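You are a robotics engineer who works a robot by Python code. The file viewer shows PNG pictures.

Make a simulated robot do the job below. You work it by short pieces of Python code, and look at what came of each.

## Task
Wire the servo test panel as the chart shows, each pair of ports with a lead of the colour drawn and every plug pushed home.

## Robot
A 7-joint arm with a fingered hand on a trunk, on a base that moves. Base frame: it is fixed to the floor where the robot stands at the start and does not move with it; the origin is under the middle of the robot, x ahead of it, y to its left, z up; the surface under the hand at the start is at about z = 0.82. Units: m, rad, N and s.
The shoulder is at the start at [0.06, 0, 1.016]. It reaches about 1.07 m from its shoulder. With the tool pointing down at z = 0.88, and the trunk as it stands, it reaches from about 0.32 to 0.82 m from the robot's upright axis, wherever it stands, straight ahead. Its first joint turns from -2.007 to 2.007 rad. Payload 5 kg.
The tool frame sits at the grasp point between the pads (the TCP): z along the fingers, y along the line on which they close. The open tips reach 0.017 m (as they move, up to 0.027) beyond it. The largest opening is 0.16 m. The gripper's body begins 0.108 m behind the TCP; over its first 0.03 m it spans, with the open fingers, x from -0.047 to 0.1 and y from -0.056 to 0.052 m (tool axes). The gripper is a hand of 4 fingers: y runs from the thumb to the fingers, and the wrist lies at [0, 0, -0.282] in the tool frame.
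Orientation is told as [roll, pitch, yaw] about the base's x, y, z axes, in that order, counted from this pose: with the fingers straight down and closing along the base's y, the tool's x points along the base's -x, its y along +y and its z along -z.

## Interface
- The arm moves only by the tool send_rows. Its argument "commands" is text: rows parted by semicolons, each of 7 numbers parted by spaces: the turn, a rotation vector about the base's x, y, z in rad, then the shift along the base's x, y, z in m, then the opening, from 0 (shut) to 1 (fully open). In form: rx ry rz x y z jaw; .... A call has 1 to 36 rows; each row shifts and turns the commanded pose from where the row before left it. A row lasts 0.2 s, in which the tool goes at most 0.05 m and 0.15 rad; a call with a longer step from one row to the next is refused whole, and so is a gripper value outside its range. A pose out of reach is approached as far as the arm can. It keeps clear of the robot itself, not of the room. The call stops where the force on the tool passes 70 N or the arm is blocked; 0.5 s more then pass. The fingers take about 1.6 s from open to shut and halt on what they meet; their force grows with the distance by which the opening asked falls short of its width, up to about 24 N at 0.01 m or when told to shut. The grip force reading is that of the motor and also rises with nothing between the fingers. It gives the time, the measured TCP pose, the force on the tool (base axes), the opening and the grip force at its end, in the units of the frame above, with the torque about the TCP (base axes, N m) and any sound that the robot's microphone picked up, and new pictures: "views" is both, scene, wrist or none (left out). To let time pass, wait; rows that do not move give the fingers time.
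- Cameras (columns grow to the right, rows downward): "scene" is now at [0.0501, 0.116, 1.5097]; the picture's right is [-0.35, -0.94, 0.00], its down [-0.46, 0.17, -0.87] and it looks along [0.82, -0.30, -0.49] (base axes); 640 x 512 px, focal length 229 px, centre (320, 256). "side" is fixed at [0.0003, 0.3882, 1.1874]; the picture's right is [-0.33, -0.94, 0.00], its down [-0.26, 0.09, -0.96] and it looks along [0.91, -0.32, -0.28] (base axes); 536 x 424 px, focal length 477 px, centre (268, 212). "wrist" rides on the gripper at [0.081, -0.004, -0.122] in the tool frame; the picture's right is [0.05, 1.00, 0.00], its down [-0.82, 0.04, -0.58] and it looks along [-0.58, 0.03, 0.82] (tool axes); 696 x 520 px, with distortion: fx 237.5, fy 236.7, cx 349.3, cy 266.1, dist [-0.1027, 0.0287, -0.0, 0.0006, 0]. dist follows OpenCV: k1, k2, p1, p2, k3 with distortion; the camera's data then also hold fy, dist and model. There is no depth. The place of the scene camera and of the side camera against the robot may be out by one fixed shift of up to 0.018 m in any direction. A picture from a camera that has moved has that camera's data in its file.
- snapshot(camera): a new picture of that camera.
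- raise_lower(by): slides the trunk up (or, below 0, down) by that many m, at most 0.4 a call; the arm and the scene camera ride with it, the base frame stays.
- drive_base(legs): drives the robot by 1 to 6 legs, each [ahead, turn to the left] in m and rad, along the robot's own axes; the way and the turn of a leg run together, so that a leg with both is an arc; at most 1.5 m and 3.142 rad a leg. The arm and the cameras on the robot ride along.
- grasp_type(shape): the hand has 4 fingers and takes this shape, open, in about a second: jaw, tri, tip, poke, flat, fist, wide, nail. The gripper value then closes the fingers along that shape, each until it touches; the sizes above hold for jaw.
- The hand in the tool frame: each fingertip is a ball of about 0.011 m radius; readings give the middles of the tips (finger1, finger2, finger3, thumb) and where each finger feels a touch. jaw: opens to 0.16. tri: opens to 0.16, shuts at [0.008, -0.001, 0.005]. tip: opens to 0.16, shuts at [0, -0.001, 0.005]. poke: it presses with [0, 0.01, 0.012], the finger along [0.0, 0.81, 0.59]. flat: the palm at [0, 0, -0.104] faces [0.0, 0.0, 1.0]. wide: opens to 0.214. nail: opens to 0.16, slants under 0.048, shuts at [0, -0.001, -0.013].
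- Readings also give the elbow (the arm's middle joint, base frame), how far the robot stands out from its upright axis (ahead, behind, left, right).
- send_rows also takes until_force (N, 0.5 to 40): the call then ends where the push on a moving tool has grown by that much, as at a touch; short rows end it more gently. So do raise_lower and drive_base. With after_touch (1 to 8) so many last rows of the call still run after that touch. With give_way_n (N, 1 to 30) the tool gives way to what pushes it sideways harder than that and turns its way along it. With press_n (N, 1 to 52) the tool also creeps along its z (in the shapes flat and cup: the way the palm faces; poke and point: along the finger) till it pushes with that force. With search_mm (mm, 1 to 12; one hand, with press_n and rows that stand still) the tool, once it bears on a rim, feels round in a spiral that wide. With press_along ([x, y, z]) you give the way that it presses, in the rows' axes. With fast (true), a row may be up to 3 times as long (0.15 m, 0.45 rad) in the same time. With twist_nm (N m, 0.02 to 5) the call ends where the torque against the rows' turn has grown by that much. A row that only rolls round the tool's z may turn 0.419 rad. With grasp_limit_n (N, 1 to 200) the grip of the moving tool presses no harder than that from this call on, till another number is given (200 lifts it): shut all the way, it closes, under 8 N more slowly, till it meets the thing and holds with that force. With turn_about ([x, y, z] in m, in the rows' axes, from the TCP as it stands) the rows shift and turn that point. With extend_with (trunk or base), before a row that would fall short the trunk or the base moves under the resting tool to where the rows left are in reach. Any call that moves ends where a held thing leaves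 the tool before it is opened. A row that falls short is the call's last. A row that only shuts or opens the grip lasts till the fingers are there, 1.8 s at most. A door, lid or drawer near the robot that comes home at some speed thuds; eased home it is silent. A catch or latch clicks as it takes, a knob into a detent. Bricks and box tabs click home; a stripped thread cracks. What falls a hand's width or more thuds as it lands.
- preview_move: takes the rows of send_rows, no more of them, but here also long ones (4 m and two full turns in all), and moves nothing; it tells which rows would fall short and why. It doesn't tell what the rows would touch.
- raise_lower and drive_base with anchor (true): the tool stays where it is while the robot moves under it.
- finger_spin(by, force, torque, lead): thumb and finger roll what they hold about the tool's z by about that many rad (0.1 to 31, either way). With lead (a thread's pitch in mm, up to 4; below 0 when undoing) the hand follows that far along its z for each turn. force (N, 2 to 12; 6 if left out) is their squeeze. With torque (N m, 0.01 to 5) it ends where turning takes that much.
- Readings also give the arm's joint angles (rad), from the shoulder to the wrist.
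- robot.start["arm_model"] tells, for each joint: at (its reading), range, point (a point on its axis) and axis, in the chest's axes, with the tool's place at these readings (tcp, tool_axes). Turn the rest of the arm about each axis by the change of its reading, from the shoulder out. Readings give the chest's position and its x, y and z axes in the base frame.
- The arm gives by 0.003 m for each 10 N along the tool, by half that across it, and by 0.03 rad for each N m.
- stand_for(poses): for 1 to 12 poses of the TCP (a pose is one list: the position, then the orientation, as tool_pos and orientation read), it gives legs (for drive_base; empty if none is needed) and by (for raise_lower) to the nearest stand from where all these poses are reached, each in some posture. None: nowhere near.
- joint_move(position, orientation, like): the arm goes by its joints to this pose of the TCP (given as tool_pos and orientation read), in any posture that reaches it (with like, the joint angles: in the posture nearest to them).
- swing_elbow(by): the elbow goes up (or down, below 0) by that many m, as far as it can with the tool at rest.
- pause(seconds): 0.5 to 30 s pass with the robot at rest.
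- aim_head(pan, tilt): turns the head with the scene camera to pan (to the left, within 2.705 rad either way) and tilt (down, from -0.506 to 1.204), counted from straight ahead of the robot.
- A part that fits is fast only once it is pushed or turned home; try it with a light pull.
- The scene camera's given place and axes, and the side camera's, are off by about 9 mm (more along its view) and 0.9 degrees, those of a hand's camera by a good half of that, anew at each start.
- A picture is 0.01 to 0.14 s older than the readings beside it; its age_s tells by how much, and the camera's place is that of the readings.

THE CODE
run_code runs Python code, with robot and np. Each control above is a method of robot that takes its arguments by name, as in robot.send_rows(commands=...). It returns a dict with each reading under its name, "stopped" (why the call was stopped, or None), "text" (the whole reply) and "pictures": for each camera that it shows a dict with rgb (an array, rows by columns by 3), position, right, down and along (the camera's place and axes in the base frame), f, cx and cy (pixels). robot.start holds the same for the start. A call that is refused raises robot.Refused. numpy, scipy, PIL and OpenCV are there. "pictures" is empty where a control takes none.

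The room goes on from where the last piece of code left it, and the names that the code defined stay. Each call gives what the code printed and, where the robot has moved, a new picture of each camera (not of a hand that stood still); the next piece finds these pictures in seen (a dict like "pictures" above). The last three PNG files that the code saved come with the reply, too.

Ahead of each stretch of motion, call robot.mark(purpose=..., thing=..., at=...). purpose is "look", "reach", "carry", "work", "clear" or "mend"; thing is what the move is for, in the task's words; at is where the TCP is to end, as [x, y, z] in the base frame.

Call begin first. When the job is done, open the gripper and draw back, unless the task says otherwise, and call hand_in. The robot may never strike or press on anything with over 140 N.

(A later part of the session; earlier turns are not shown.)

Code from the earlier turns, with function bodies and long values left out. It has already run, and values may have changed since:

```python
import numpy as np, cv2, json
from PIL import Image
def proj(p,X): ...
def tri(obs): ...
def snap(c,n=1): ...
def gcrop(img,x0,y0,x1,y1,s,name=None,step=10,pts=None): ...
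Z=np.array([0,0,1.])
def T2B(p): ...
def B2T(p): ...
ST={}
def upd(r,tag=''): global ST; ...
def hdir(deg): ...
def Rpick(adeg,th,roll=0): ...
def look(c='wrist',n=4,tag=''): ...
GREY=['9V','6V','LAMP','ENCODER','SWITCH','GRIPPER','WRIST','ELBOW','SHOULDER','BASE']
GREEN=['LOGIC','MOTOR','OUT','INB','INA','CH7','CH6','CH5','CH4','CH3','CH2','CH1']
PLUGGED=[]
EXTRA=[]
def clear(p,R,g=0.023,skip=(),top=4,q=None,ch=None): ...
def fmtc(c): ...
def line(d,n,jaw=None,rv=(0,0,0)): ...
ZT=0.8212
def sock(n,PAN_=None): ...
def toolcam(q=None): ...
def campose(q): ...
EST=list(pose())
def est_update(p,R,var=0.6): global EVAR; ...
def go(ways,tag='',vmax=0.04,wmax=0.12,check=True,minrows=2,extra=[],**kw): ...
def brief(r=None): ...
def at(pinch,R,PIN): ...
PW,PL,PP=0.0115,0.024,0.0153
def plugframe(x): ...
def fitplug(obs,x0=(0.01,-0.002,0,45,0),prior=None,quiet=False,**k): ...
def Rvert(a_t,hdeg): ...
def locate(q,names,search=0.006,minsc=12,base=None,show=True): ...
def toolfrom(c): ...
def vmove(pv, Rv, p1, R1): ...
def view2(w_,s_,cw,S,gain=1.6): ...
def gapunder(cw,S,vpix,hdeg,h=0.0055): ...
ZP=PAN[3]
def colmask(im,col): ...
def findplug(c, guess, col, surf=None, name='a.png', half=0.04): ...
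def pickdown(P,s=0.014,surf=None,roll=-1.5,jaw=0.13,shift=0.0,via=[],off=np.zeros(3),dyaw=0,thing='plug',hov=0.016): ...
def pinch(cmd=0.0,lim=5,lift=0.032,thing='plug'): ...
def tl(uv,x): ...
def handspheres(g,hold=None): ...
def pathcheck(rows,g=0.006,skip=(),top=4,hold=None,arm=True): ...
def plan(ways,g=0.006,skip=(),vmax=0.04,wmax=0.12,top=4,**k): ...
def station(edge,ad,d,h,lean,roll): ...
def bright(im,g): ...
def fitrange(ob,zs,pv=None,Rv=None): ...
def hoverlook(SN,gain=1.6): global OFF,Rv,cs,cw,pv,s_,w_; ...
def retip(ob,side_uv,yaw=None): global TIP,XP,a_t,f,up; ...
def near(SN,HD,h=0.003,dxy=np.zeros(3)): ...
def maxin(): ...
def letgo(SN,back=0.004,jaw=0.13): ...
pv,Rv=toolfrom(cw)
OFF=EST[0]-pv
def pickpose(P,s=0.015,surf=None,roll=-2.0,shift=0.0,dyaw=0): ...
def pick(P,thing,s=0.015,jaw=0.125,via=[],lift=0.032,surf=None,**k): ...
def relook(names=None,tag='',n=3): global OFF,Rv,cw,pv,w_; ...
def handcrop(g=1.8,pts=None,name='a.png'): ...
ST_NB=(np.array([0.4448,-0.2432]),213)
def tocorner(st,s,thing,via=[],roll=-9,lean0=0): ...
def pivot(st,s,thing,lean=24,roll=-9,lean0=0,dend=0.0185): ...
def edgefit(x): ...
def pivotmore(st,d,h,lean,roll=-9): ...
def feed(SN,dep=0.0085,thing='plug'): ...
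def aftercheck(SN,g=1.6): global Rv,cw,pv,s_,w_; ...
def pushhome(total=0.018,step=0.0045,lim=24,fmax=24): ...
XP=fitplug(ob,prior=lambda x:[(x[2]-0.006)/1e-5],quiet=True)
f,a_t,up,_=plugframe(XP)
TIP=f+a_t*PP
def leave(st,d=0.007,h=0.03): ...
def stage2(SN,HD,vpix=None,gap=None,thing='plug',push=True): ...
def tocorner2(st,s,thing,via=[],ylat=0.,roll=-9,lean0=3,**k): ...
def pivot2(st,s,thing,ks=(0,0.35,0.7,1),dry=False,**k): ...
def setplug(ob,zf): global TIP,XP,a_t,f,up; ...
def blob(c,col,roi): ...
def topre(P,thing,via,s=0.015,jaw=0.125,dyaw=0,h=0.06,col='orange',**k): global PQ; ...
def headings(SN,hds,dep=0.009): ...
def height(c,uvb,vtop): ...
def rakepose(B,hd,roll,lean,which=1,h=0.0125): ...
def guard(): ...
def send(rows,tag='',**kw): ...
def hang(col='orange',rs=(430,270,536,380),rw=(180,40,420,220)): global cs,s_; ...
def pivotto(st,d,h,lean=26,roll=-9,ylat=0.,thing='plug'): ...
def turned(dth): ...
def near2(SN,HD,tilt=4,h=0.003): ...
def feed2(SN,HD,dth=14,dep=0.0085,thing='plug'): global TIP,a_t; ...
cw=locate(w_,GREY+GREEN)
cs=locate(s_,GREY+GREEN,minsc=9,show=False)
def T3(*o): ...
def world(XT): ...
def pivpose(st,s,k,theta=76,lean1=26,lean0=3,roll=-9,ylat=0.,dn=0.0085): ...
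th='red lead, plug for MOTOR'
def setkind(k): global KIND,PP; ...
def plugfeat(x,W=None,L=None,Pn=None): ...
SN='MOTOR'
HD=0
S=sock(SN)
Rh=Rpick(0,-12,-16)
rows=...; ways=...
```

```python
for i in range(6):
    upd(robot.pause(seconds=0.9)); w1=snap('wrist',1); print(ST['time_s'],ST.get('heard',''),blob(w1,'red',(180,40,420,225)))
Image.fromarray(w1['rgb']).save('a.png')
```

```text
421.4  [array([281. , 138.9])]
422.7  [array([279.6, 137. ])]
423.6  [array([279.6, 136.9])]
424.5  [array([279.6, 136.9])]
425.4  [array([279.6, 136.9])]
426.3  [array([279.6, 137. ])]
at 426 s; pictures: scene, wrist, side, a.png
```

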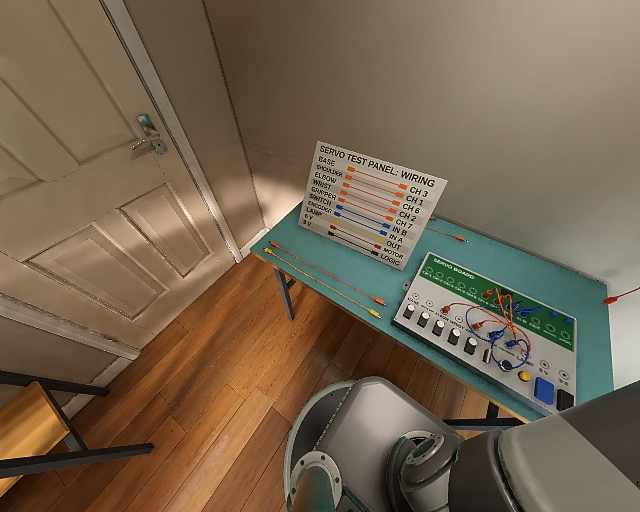

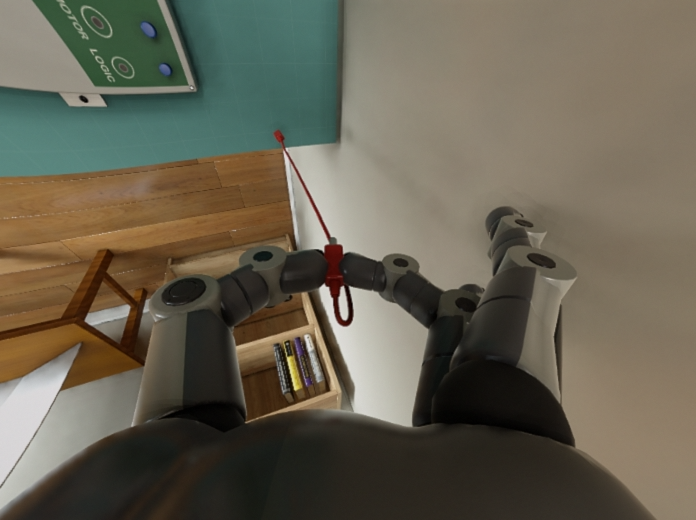

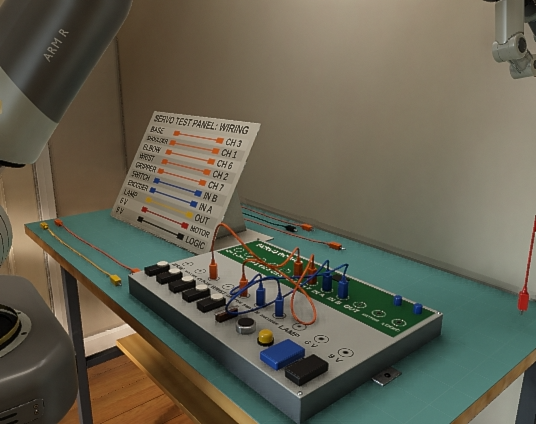

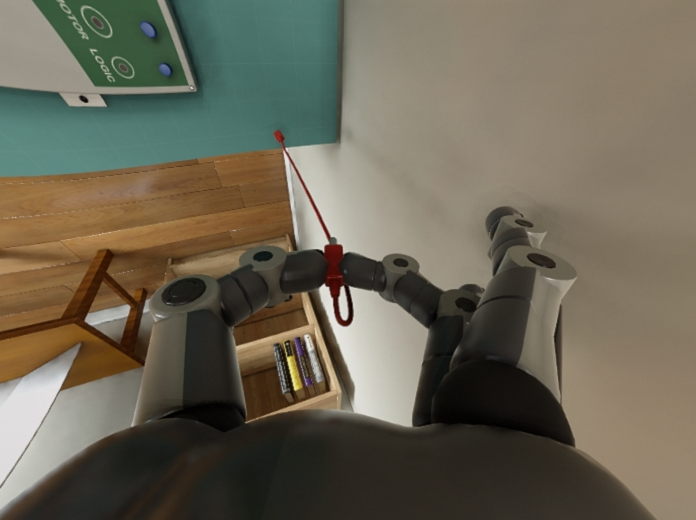

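```python
X=hang('red'); print('tip over table',X[2]-0.023-ZT)
w_=look('wrist',4,'x'); handcrop(1.7,name='b.png')
```

```text
OFF [-2.2  0.1  0.1]
[(np.float64(1.1), array([ 0.374, -0.349,  0.869]), array([524. , 300.1]), array([279.6, 137. ]))]
tip over table 0.024799999999999933
at 426 s; pictures: b.png
```

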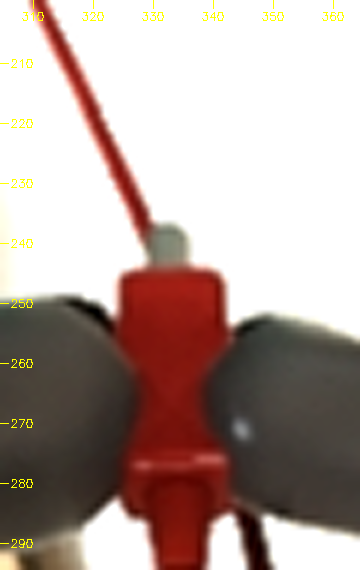

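```python
ob={'tip':(332.5,236.6),'ft':(333.0,244.2),'rt':(333.8,276.5)}; setplug(ob,0.004); Ri=Rvert(a_t,HD); ph=S+Z*0.016-Ri@TIP+OFF
ways=[(T2B([0.405,-0.33,1.168]),Rpick(0,-12,-20),0.),(T2B([0.41,-0.25,1.11]),Rpick(0,-12,-14),0.),(T2B([0.425,-0.14,1.03]),Ri,0.),(T2B([0.475,-0.14,0.96]),Ri,0.),(ph+Z*0.035,Ri,0.),(ph,Ri,0.)]
rows=plan(ways,vmax=0.025,top=4)
robot.mark(purpose='carry',thing=th,at=list(ph)); send(rows); brief(); hoverlook(SN)
```

```text
TIP [ 6.4 -3.8 14.4] axis [ 0.31 -0.08  0.95]
clearance: spare/wall 27.9@0; spare/panel 27.9@19; nail/panel 29.5@19; finger/caps 29.6@19 | rows 20 q [ 0.24  0.29  0.06  1.97 -0.68  0.9  -0.17]
t 430.6 T [ 0.4958 -0.175   0.8905] F [0.6 0.4 0.1] M [0.0, 0.03, 0.0] gap 0.0034 grip 4.5 | stop: 
   touch [None, [-0.0009, 0.0038, -0.0084], None, [0.0005, -0.0076, -0.0089]]
located wrist ['9V', '6V', 'LAMP', 'MOTOR', 'OUT', 'INB', 'INA'] shift [ 1.9 -0.4  0.8] rot [0.2 4.6 1.8] rms 0.12
tip rel socket [-2.3 -0.6 18.9] tilt [-0.1 -0.3]
at 431 s; pictures: scene, wrist, side, a.png
```

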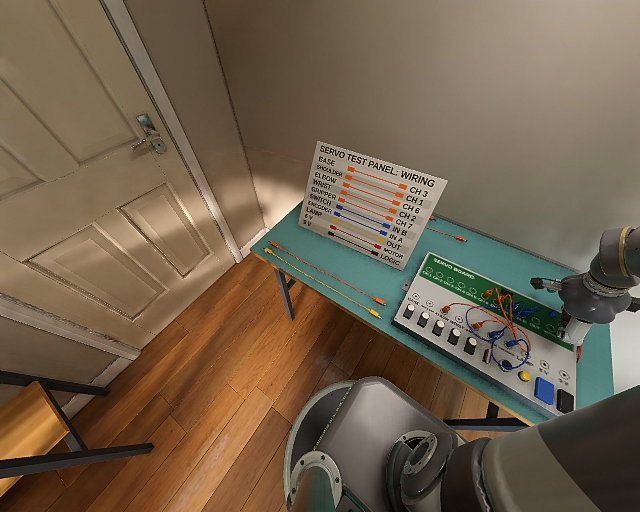

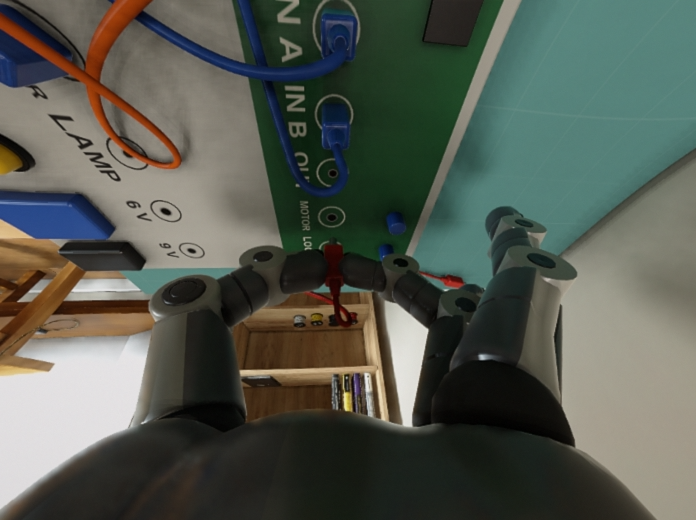

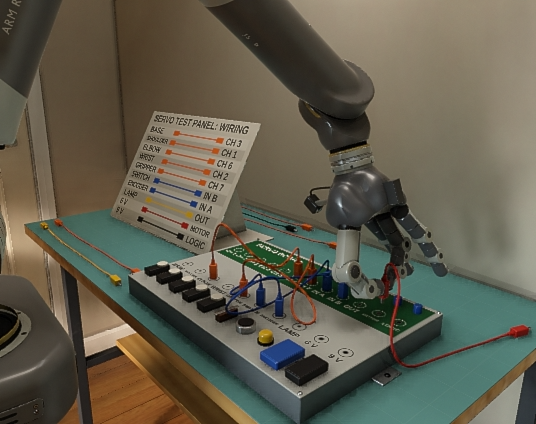

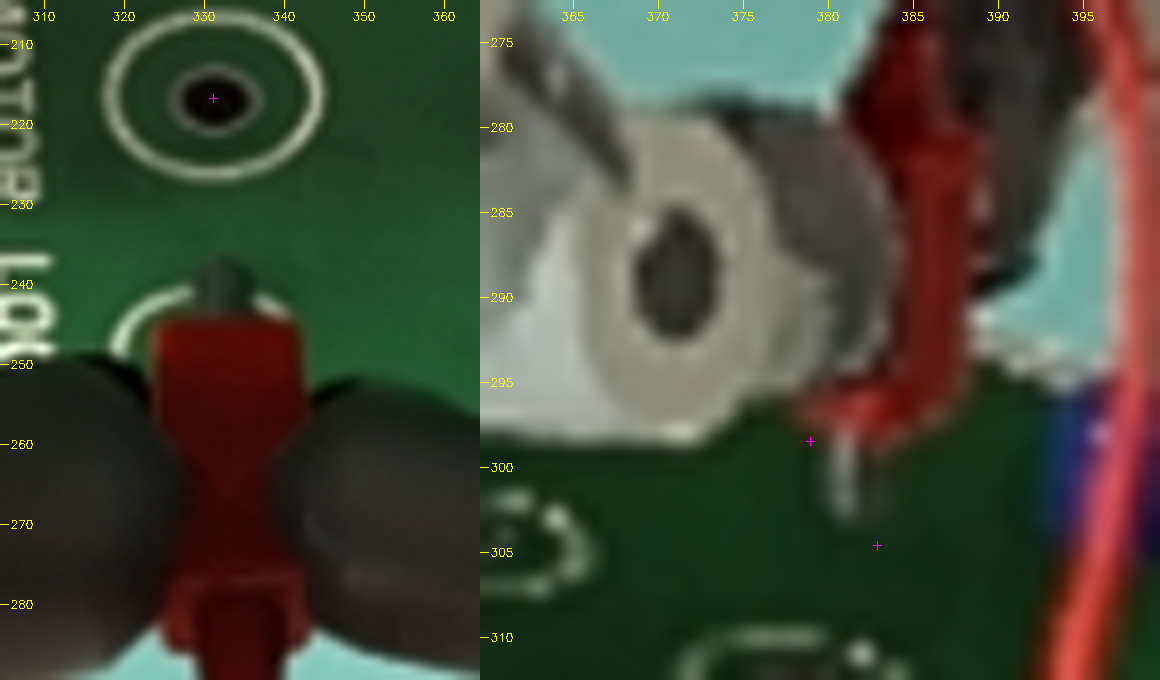

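```python
def retipb(ob,side_uv):
    global XP,f,a_t,up,TIP
    X,e=tri([(cw,(ob['tip'][0],ob['tip'][1]+3.0)),(cs,side_uv)]); T=(X-pv)@Rv; print('tip in tool',(T*1e3).round(1),e)
    XP=fitplug(ob,prior=lambda x:[((plugframe(x)[0]+plugframe(x)[1]*PP)[2]-T[2])/1e-4]); f,a_t,up,_=plugframe(XP); TIP=(T+f+a_t*PP)/2
ob={'tip':(332.5,236.6),'ft':(333.0,244.3),'rt':(333.8,276.3)}
retipb(ob,(381.7,302.6)); print(a_t)
near(SN,HD); hoverlook(SN); print(fmtc(clear(S-Z*PP-Rv@TIP,Rv,0.006,top=4)))
```

```text
tip in tool [ 4.8 -4.1 15.7] [array([-0.3, -0.3]), array([ 0.2, -0.1])]
front [ 2.2 -2.9  5.3] theta 71.5 yaw -4.6 tip [ 5.7 -3.8 15.7] pinch s 18.0 up 3.7 sd [0.2 0.1 0.1 0.8 0.4] res [ 0.3 -0.8 -0.3  1.3  0.  -0.5 -0.  -0.9]
[ 0.3169 -0.0799  0.9451]
t 431.8 T [ 0.5009 -0.174   0.8729] F [ 0.2  0.  -0.3] M [0.02, 0.02, -0.02] gap 0.0034 grip 5.4 | stop: 
   touch [None, [0.0007, 0.0041, -0.0084], None, [-0.0003, -0.0085, -0.0091]]
located wrist ['9V', '6V', 'LAMP', 'OUT', 'INB', 'INA'] shift [ 2.6 -1.8 -0.1] rot [ 1.4  1.4 -0. ] rms 0.03
tip rel socket [1.2 0.3 0.7] tilt [-0.1  0.2]
nail/panel 3.3; finger/caps 4.6; thumbtip/panel 5.9; thumb/panel 6.3
at 432 s; pictures: scene, wrist, side, a.png
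```

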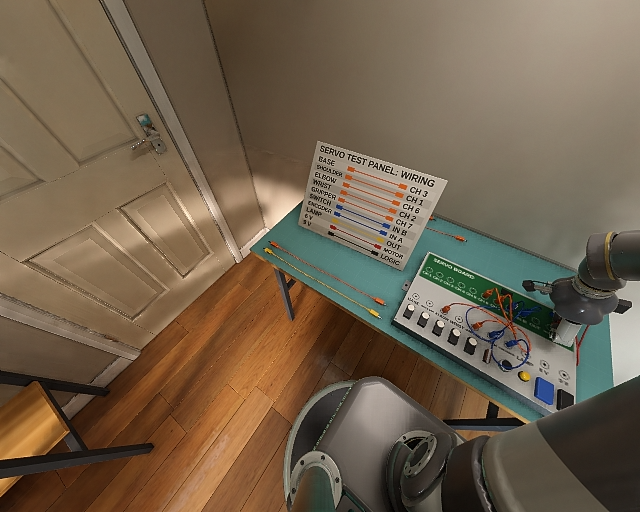

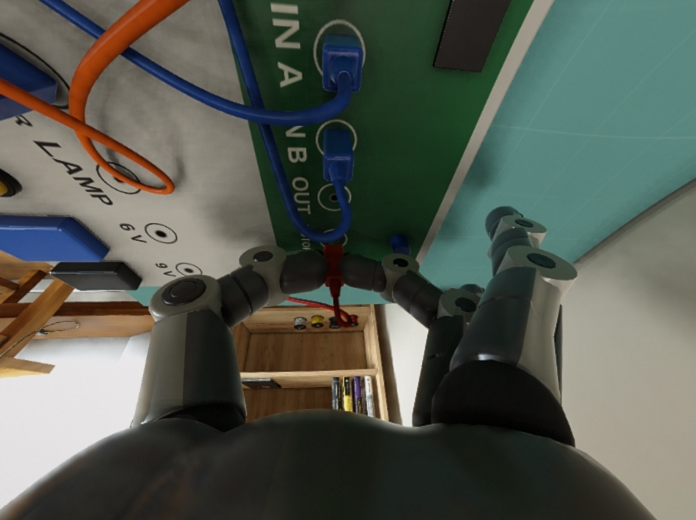

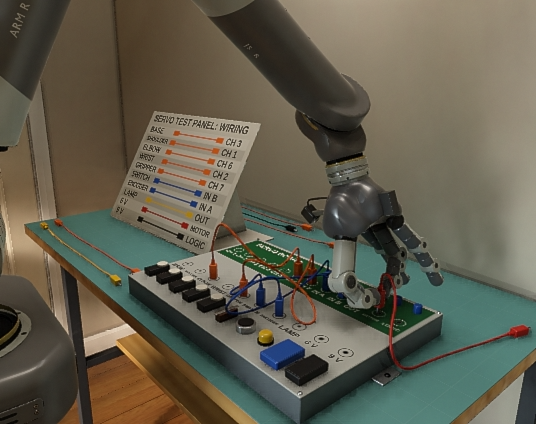

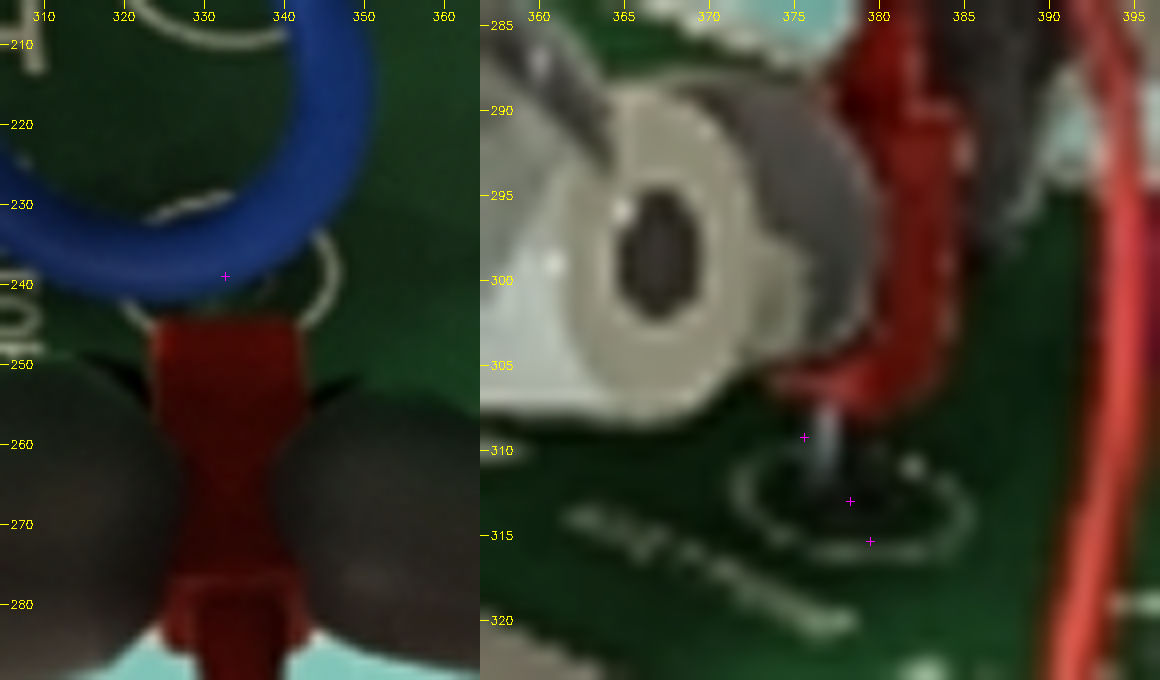

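```python
def feed3(SN,dep,thing,k=1.0):
    S=sock(SN); T=pv+Rv@TIP; d=(S-T)*k; hgt=(T-S)[2]; d[2]=0; up_=max(-0.0005,0.0015-hgt)
    robot.mark(purpose='work',thing=thing+' into '+SN,at=list(EST[0]+d-Z*(hgt+dep)))
    r=send(line(d+Z*up_,2,0.0)+line(-Z*(hgt+up_+0.0045),4,0.0),until_force=3,grasp_limit_n=8); brief()
    if r['stopped'] or r['contact_force'][2]>3.3: print('NOT IN'); return False
    if dep>0.005: r=send(line(-Z*(dep-0.0045),2,0.0),until_force=6); brief()
    return True
ok=feed3(SN,0.0065,'red plug',0.85); aftercheck(SN,2.2)
```

```text
t 433.2 T [ 0.5005 -0.1742  0.8697] F [-0.5 -0.1  3.2] M [0.01, -0.02, -0.02] gap 0.0035 grip 8.1 | stop: 
   touch [None, [0.0001, 0.0044, -0.0058], None, [-0.0005, -0.0081, -0.0058]]
t 434.0 T [ 0.5002 -0.174   0.8681] F [-1.4  1.2  3.8] M [-0.02, 0.03, -0.01] gap 0.0037 grip 8.1 | stop: 
   touch [None, [0.0, 0.0055, -0.0058], None, [0.0011, -0.008, -0.0052]]
tip rel socket [ 0.2  0.1 -4.5]
at 434 s; pictures: scene, wrist, side, a.png
```

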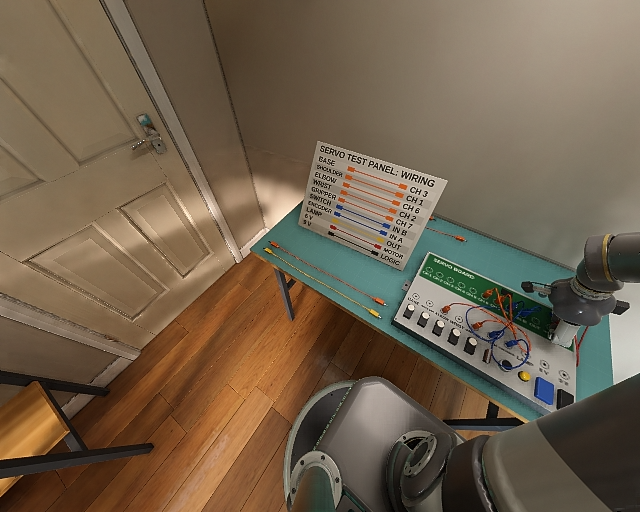

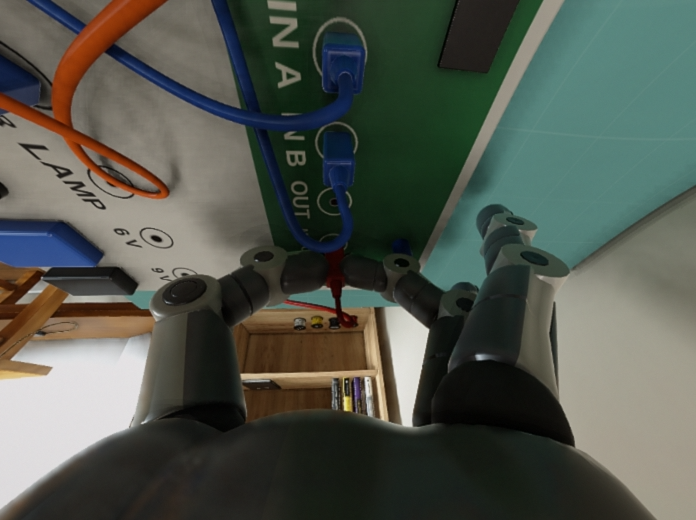

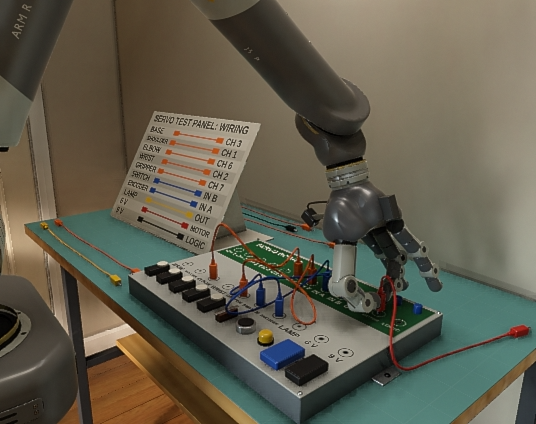

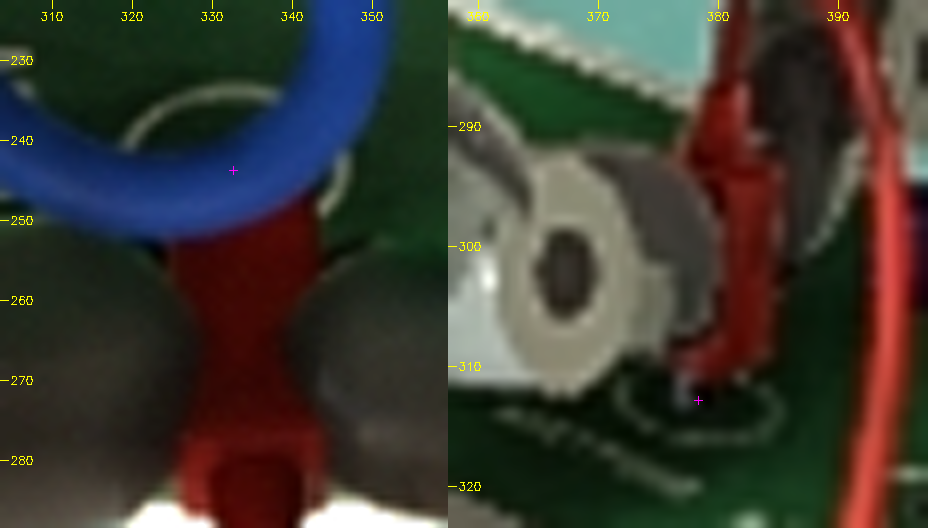

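```python
print(pushhome(total=0.0135,lim=18)); aftercheck(SN,2.2)
```

```text
F [-0.6  2.5  9.2] z 0.8658  
  F [-1.9  2.9 11.5] z 0.8615 snap 
** tool is 6.8 mm from its aim
  F [-1.7  3.5 16.4] z 0.8618
True
tip rel socket [  0.    0.4 -11.3]
at 437 s; pictures: scene, wrist, side, a.png
```

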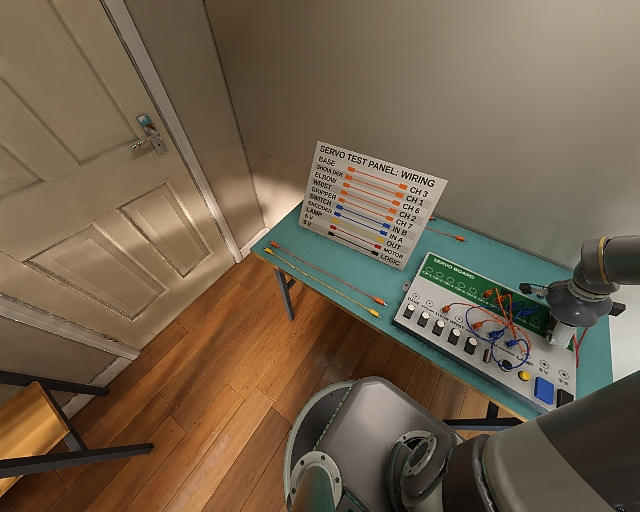

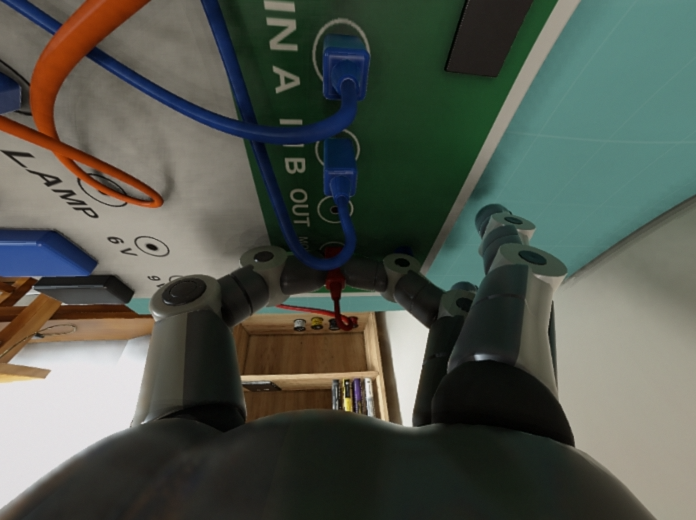

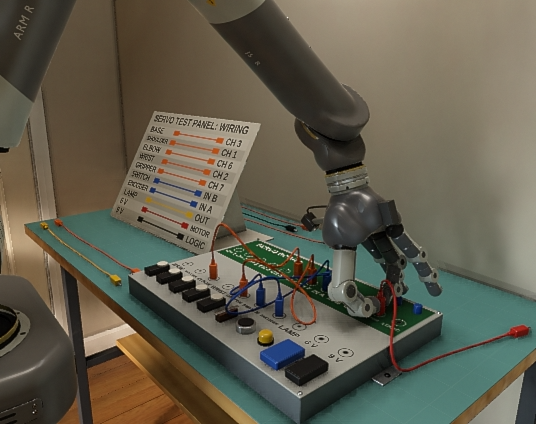

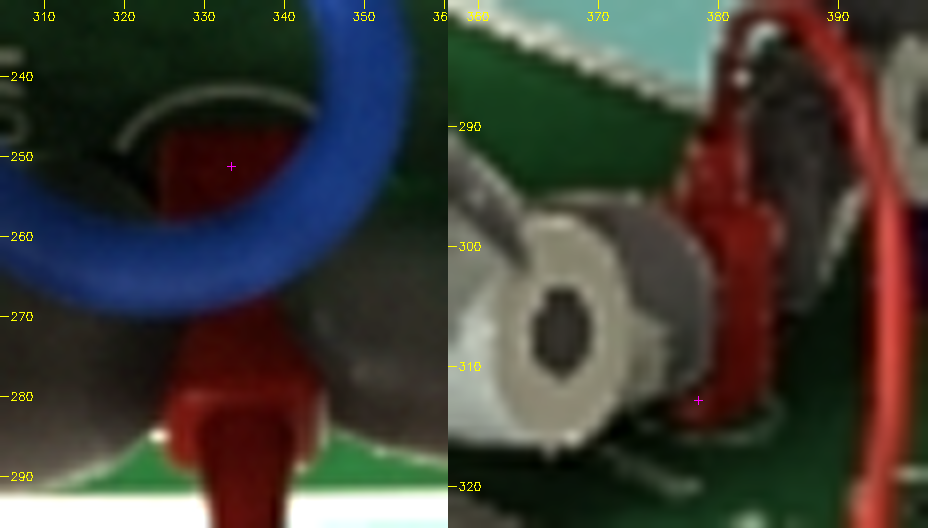

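```python
print('gap',gapunder(cw,S,246.3,HD)); PLUGGED.append('MOTOR')
s_=look('side',6,'x'); cs=locate(s_,GREY+GREEN,minsc=9,show=False); P=findplug(cs,np.array([0.385,-0.32,270]),'red',name='b.png')
c=np.array([S+hdir(0)*a*0.0057+hdir(90)*b*0.0057+Z*h for a,b in((-1,1),(-1,-1),(1,1)) for h in(0,0.024)])
gcrop(bright(cs['rgb'],2.0),362,286,396,322,24,'a.png',5,proj(cs,c))
```

```text
gap 0.4952515071955637
red plug at [ 0.3692 -0.3321] dir 251.0 fit 0.97
at 437 s; pictures: b.png, a.png
```

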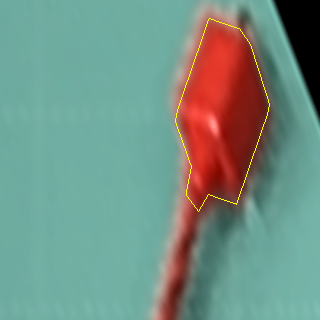

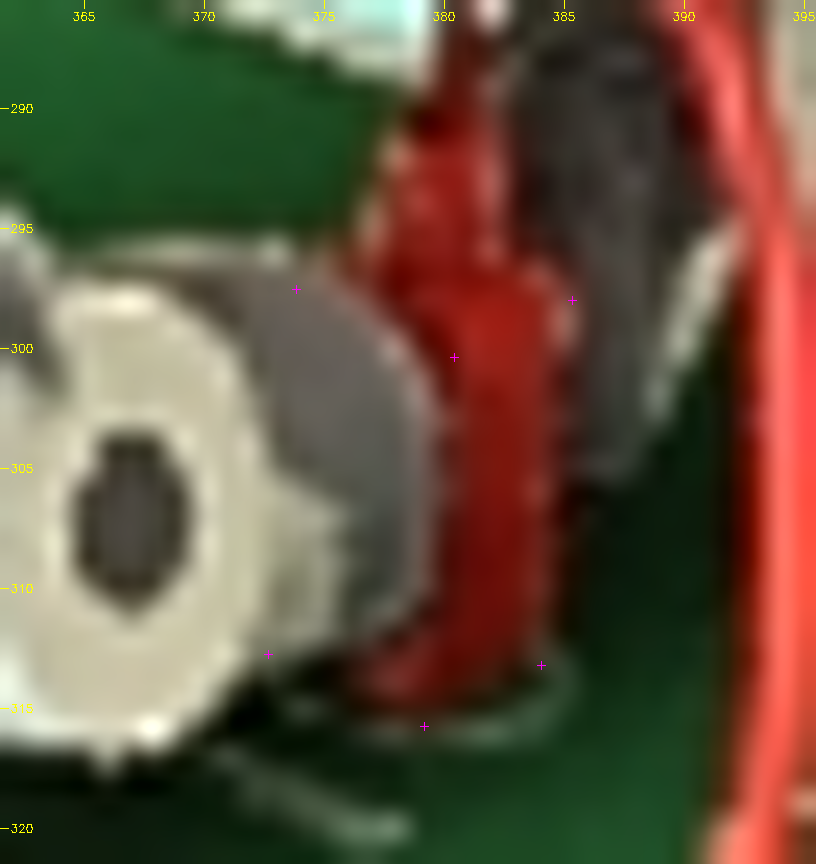

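```python
letgo(SN); p,R=EST; th='red lead, plug for 6 V'
P=topre(P,th,[(p+Z*0.065+T2B([-0.006,0,0])-T2B([0,0,0]),R),(T2B([0.44,-0.25,ZP+0.085]),Rpick(-55,0))],col='red')
```

```text
at grip: camera/wall 34.7; spare/table 53.8; palm/wall 80.0
clearance: fingertip/plug MOTOR 0.7@0; nail/plug MOTOR 4.6@0; thumbtip/plug MOTOR 4.9@0; finger/plug MOTOR 6.0@0 | rows 21 q [ 0.28  0.87 -0.26  1.   -0.28  1.52  0.91]
t 443.3 T [ 0.3723 -0.3177  0.8803] F [-0.8 -0.7 -0.1] M [-0.01, 0.02, -0.01] gap 0.0203 grip 0.0 | stop: 
OFF [-1.9  0.9 -1. ]
red plug at [ 0.3695 -0.3324] dir 251.7 fit 0.97
at 443 s; pictures: scene, wrist, side, a.png
```

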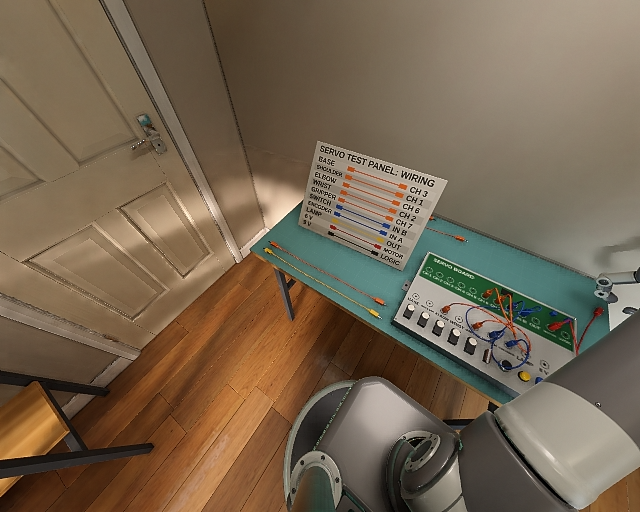

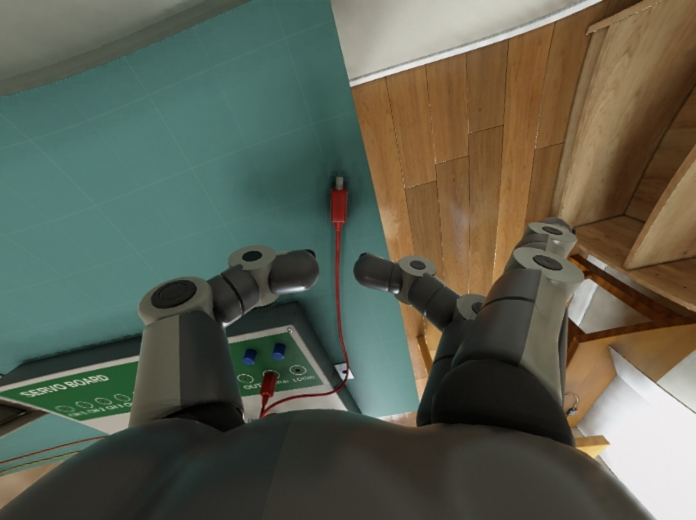

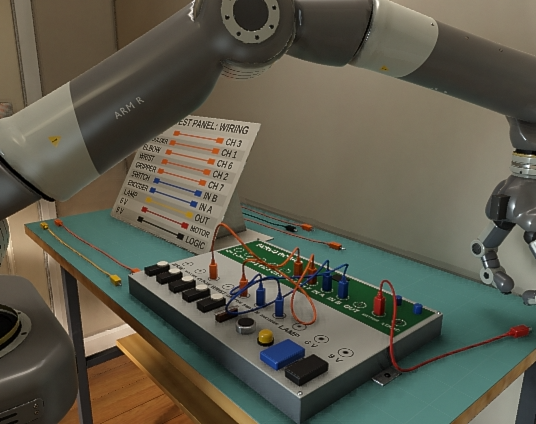

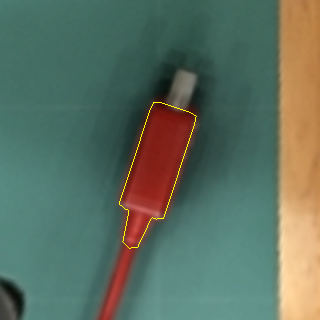

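```python
ok=pick(P,th,s=0.0155,lift=0.045); print(ok)
w_=look('wrist',2,'pick'); a=handcrop(1.5,name=None)
if ok: ok=tocorner2(ST_NB,0.0155,th)
b=gcrop(bright(w_['rgb'],1.6),305,200,365,295,6,None,10,proj(cw,[T2B([0.4448,-0.2432,ZP])]))
if ok: ok=pivot2(ST_NB,0.0155,th,theta=82)
Image.fromarray(np.hstack([a,b,handcrop(1.8,name=None)])).save('a.png')
```

```text
at grip: camera/wall 34.6; spare/table 54.0; palm/wall 80.5
clearance: camera/wall 35.5@0; spare/table 59.7@1; palm/wall 81.4@0; wrist/wall 81.5@0 | rows 2 q [ 0.3   0.96 -0.22  0.99 -0.25  1.43  0.94]
t 445.9 T [ 0.3673 -0.3283  0.8193] F [ 0.6 -0.1  2.5] M [-0.01, -0.07, 0.0] gap 0.0197 grip 0.0 | stop: stopped in row 6: the force on the tool changed by as much as was aske
   touch [None, None, None, [-0.0006, -0.0224, -0.002]]
over surface -1.9
t 448.8 T [ 0.3665 -0.3276  0.863 ] F [-0.1 -0.2 -0.3] M [-0.01, 0.0, -0.03] gap 0.008 grip 5.1 | stop: 
   touch [None, [0.0001, 0.0054, -0.012], None, [0.0005, -0.007, -0.0137]]
True
clearance: nail/panel 10.8@9; thumbtip/panel 15.7@9; thumb/panel 19.0@9; fingertip/panel 19.1@9 | rows 10 q [ 0.07  0.67 -0.42  1.47 -0.14  1.23  1.67]
t 451.2 T [ 0.4256 -0.2477  0.8626] F [-0.2  0.2 -0.8] M [-0.01, -0.02, 0.01] gap 0.008 grip 4.3 | stop: 
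   touch [None, [-0.0007, 0.0051, -0.0125], None, [0.0002, -0.0071, -0.0145]]
OFF [ 0.4  1.1 -0.9]
clearance: fingertip/panel 6.3@10; spare/table 6.5@10; thumbtip/panel 6.7@10 | rows 11 q [-0.29  0.64 -0.65  1.78 -0.24  0.67  2.14]
t 453.8 T [ 0.4289 -0.2509  0.8385] F [-2.6 -1.8 -0.1] M [0.02, -0.01, 0.0] gap 0.006 grip 5.3 | stop: 
   touch [None, [0.0005, 0.0043, -0.01], None, [0.0016, -0.0076, -0.0098]]
OFF [-0.5  2.  -0.7]
visual - wanted [ 1.2 -1.3  1. ]
at 454 s; pictures: scene, wrist, side, a.png
```

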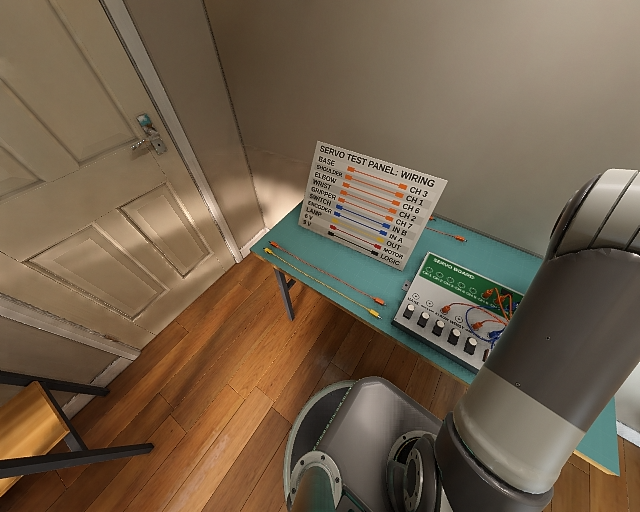

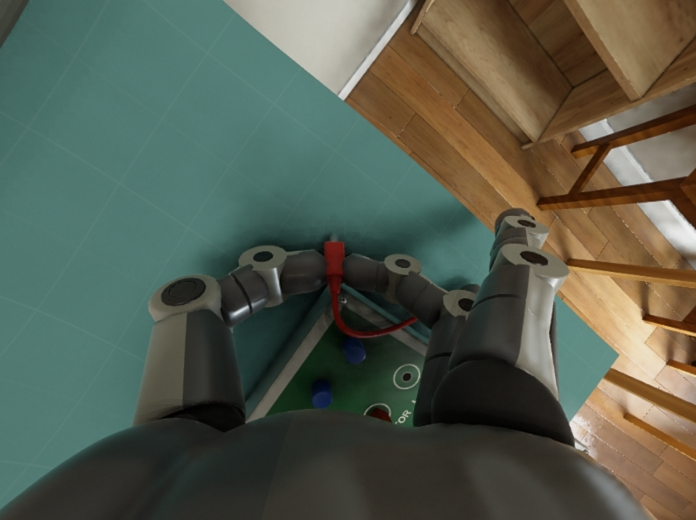

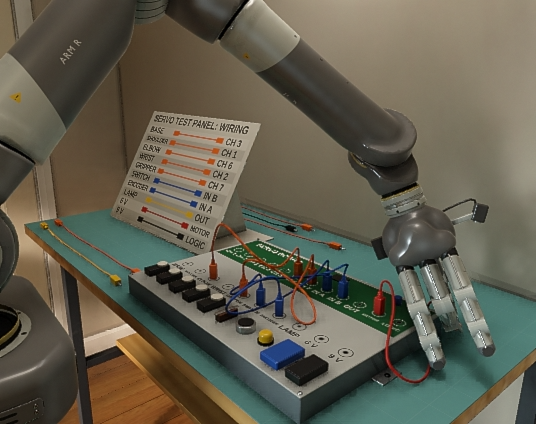

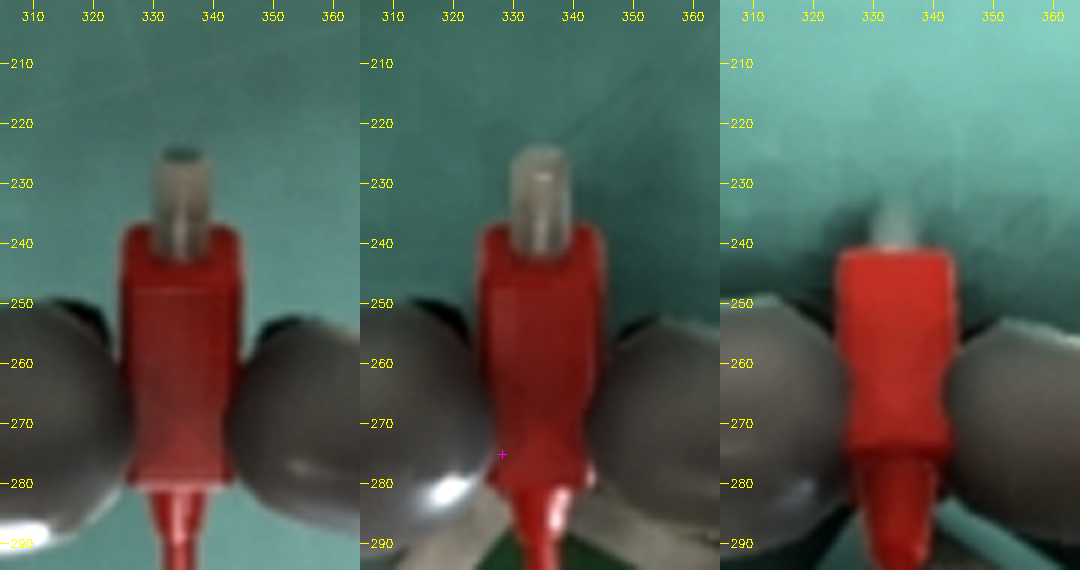

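```python
ob={'tip':(333.7,232.8),'ft':(333.8,241.0),'rt':(334.3,274.0)}
fitrange(ob,[0.002,0.004,0.006],pv,Rv); setplug(ob,0.005)
EXTRA.append(('tab0',(0.425,-0.122,0.8),(0.446,-0.076,ZT+0.005)))
headings('6V',(-120,-110,-100,-90,-80,-70),dep=PP)
```

```text
zf 2 theta 70.7 yaw -3.8 s 16.3 up -1.2 res 0.29 tip over table 11.7
zf 4 theta 69.7 yaw -3.8 s 17.8 up 0.7 res 0.35 tip over table 9.6
zf 6 theta 68.7 yaw -3.8 s 19.3 up 2.8 res 0.41 tip over table 7.4
TIP [ 8.8 -3.1 15.3] axis [ 0.35 -0.07  0.93]
-120 nail/panel 3.9; thumbtip/panel 6.7; thumb/panel 7.1; fingertip/panel 8.5 || open nail/panel 3.6; thumbtip/panel 6.4 || home spare/parts 7.3; spare/panel 10.0
-110 nail/panel 3.9; thumbtip/panel 6.7; thumb/panel 7.1; fingertip/panel 8.5 || open nail/panel 3.6; thumbtip/panel 6.4 || home spare/panel 16.9; spare/parts 17.8
-100 nail/panel 3.9; thumbtip/panel 6.7; thumb/panel 7.1; thumb/plug ENCODER 7.8 || open nail/panel 3.6; thumb/plug ENCODER 5.6 || home thumb/plug ENCODER 15.4; nail/panel 22.5
-90 thumb/plug ENCODER -1.3; nail/panel 3.9; thumbtip/panel 6.7; thumb/panel 7.1 || open thumb/plug ENCODER -3.7; nail/panel 3.6 || home thumb/plug ENCODER 13.8; nail/panel 22.5
-80 thumb/plug ENCODER -5.9; nail/panel 3.9; thumbtip/panel 6.7; thumb/panel 7.1 || open thumb/plug ENCODER -8.0; nail/panel 3.6 || home thumb/plug ENCODER 15.4; nail/panel 22.5
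-70 thumb/plug ENCODER -2.4; nail/panel 3.9; spare/panel 5.2; thumbtip/panel 6.7 || open thumb/plug ENCODER -3.4; nail/panel 3.6 || home spare/panel 16.9; thumb/plug ENCODER 20.1
at 454 s; pictures: none, as the robot has not moved
```

```python
SN='6V'; HD=-112; S=sock(SN); Ri=Rvert(a_t,HD); ph=S+Z*0.017-Ri@TIP+OFF
ways=leave(ST_NB)+[(T2B([0.435,-0.17,ZP+0.095]),Rpick(-128,0,-4),0.),(ph+Z*0.055+T2B([-0.015,-0.005,0])-T2B([0,0,0]),Ri,0.),(ph,Ri,0.)]
rows=plan(ways,vmax=0.03,wmax=0.12,top=4)
if rows is not None:
    robot.mark(purpose='carry',thing=th,at=list(ph)); send(rows); brief(); hoverlook(SN)
```

```text
clearance: thumbtip/panel 11.7@0; fingertip/panel 11.9@0; finger/panel 14.1@0; spare/table 14.1@0 | rows 15 q [ 0.06  0.39 -0.37  1.86 -0.41  1.5   1.01]
t 457.4 T [ 0.5093 -0.0537  0.8883] F [ 0.1 -0.7  1.3] M [0.0, -0.02, -0.01] gap 0.0058 grip 5.1 | stop: 
   touch [None, [-0.0001, 0.0055, -0.0119], None, [-0.0004, -0.0071, -0.013]]
located wrist ['9V', '6V', 'LAMP', 'OUT', 'INB', 'INA'] shift [-1.2 -1.6  1.6] rot [0.3 1.6 1.3] rms 0.08
tip rel socket [ 1.7 -0.8 14.3] tilt [-0.  0.]
at 457 s; pictures: scene, wrist, side, a.png
```

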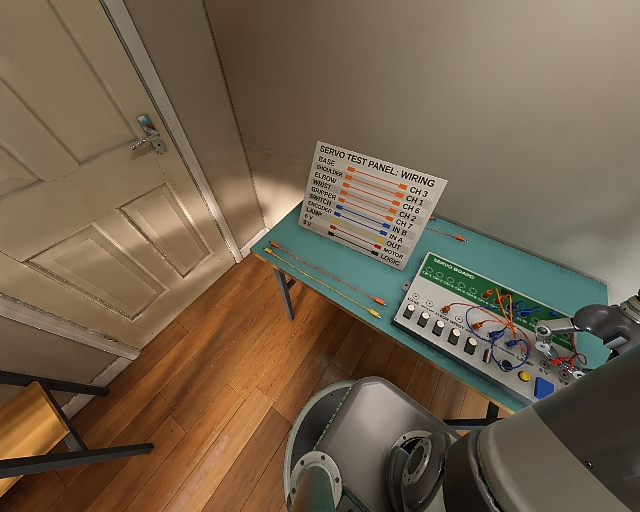

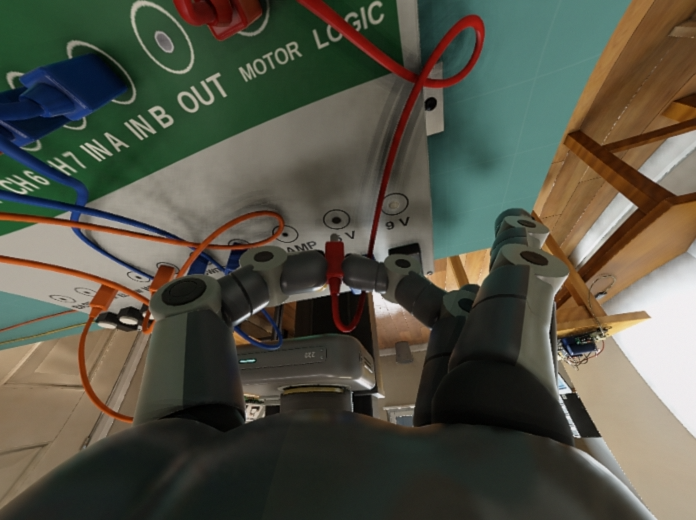

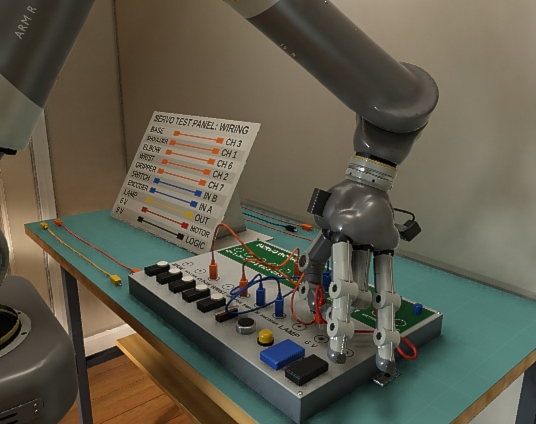

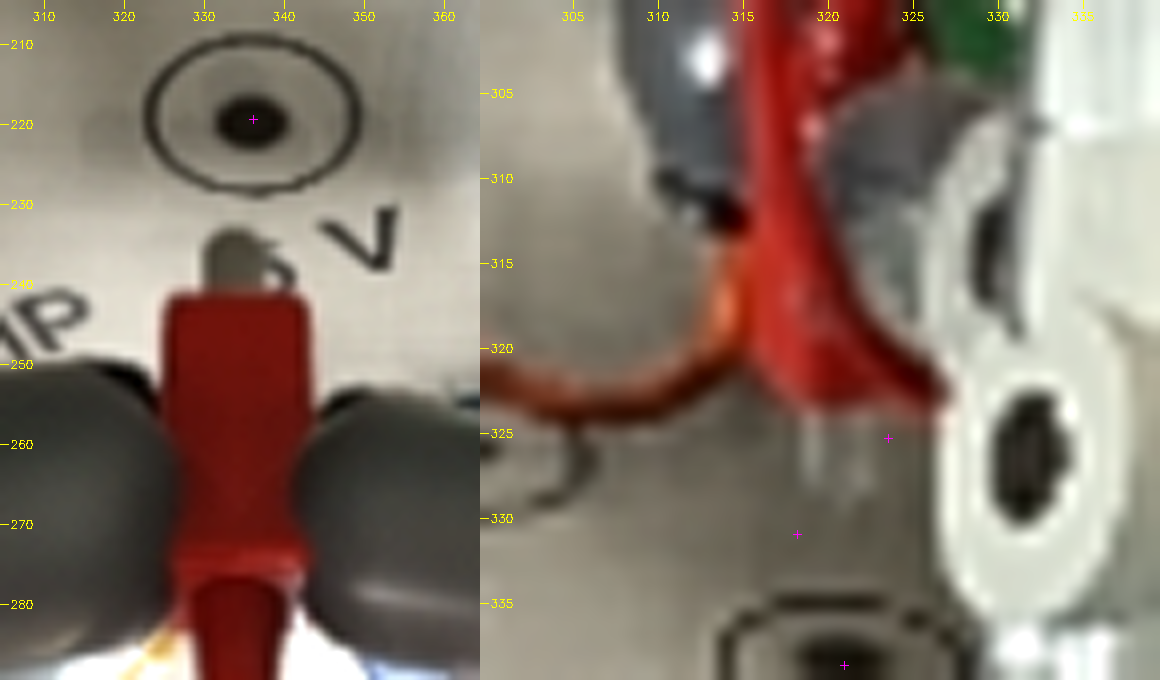

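```python
ob={'tip':(333.8,233.0),'ft':(334.1,241.1),'rt':(334.6,273.5)}
retipb(ob,(320.6,328.6)); print(a_t)
near(SN,HD,h=0.0035); hoverlook(SN); print(fmtc(clear(S-Z*PP-Rv@TIP,Rv,0.006,top=4)))
```

```text
tip in tool [ 7.9 -2.7 15.5] [array([ 0.5, -0.6]), array([-0.3, -0.3])]
front [ 4.8 -2.3  5.2] theta 70.2 yaw -3.9 tip [ 8.5 -3.  15.5] pinch s 18.7 up 1.7 sd [0.2 0.1 0.1 0.8 0.4] res [ 0.2 -0.7 -0.2  1.1  0.  -0.4 -0.  -0.8]
[ 0.3382 -0.0687  0.9385]
t 458.2 T [ 0.505  -0.0542  0.8766] F [ 0.4 -0.4  0. ] M [0.03, -0.02, 0.0] gap 0.0058 grip 4.3 | stop: 
   touch [None, [0.0002, 0.0054, -0.0122], None, [0.0001, -0.0076, -0.0129]]
located wrist ['9V', 'WRIST', 'OUT', 'INB', 'INA'] shift [ 0.1 -2.1 -0.5] rot [ 0.5  0.7 -0. ] rms 0.08
tip rel socket [-1.1 -0.8  3.8] tilt [ 0.1 -0. ]
nail/panel 4.0; thumbtip/panel 6.7; thumb/panel 7.2; fingertip/panel 8.6
at 458 s; pictures: scene, wrist, side, a.png
```

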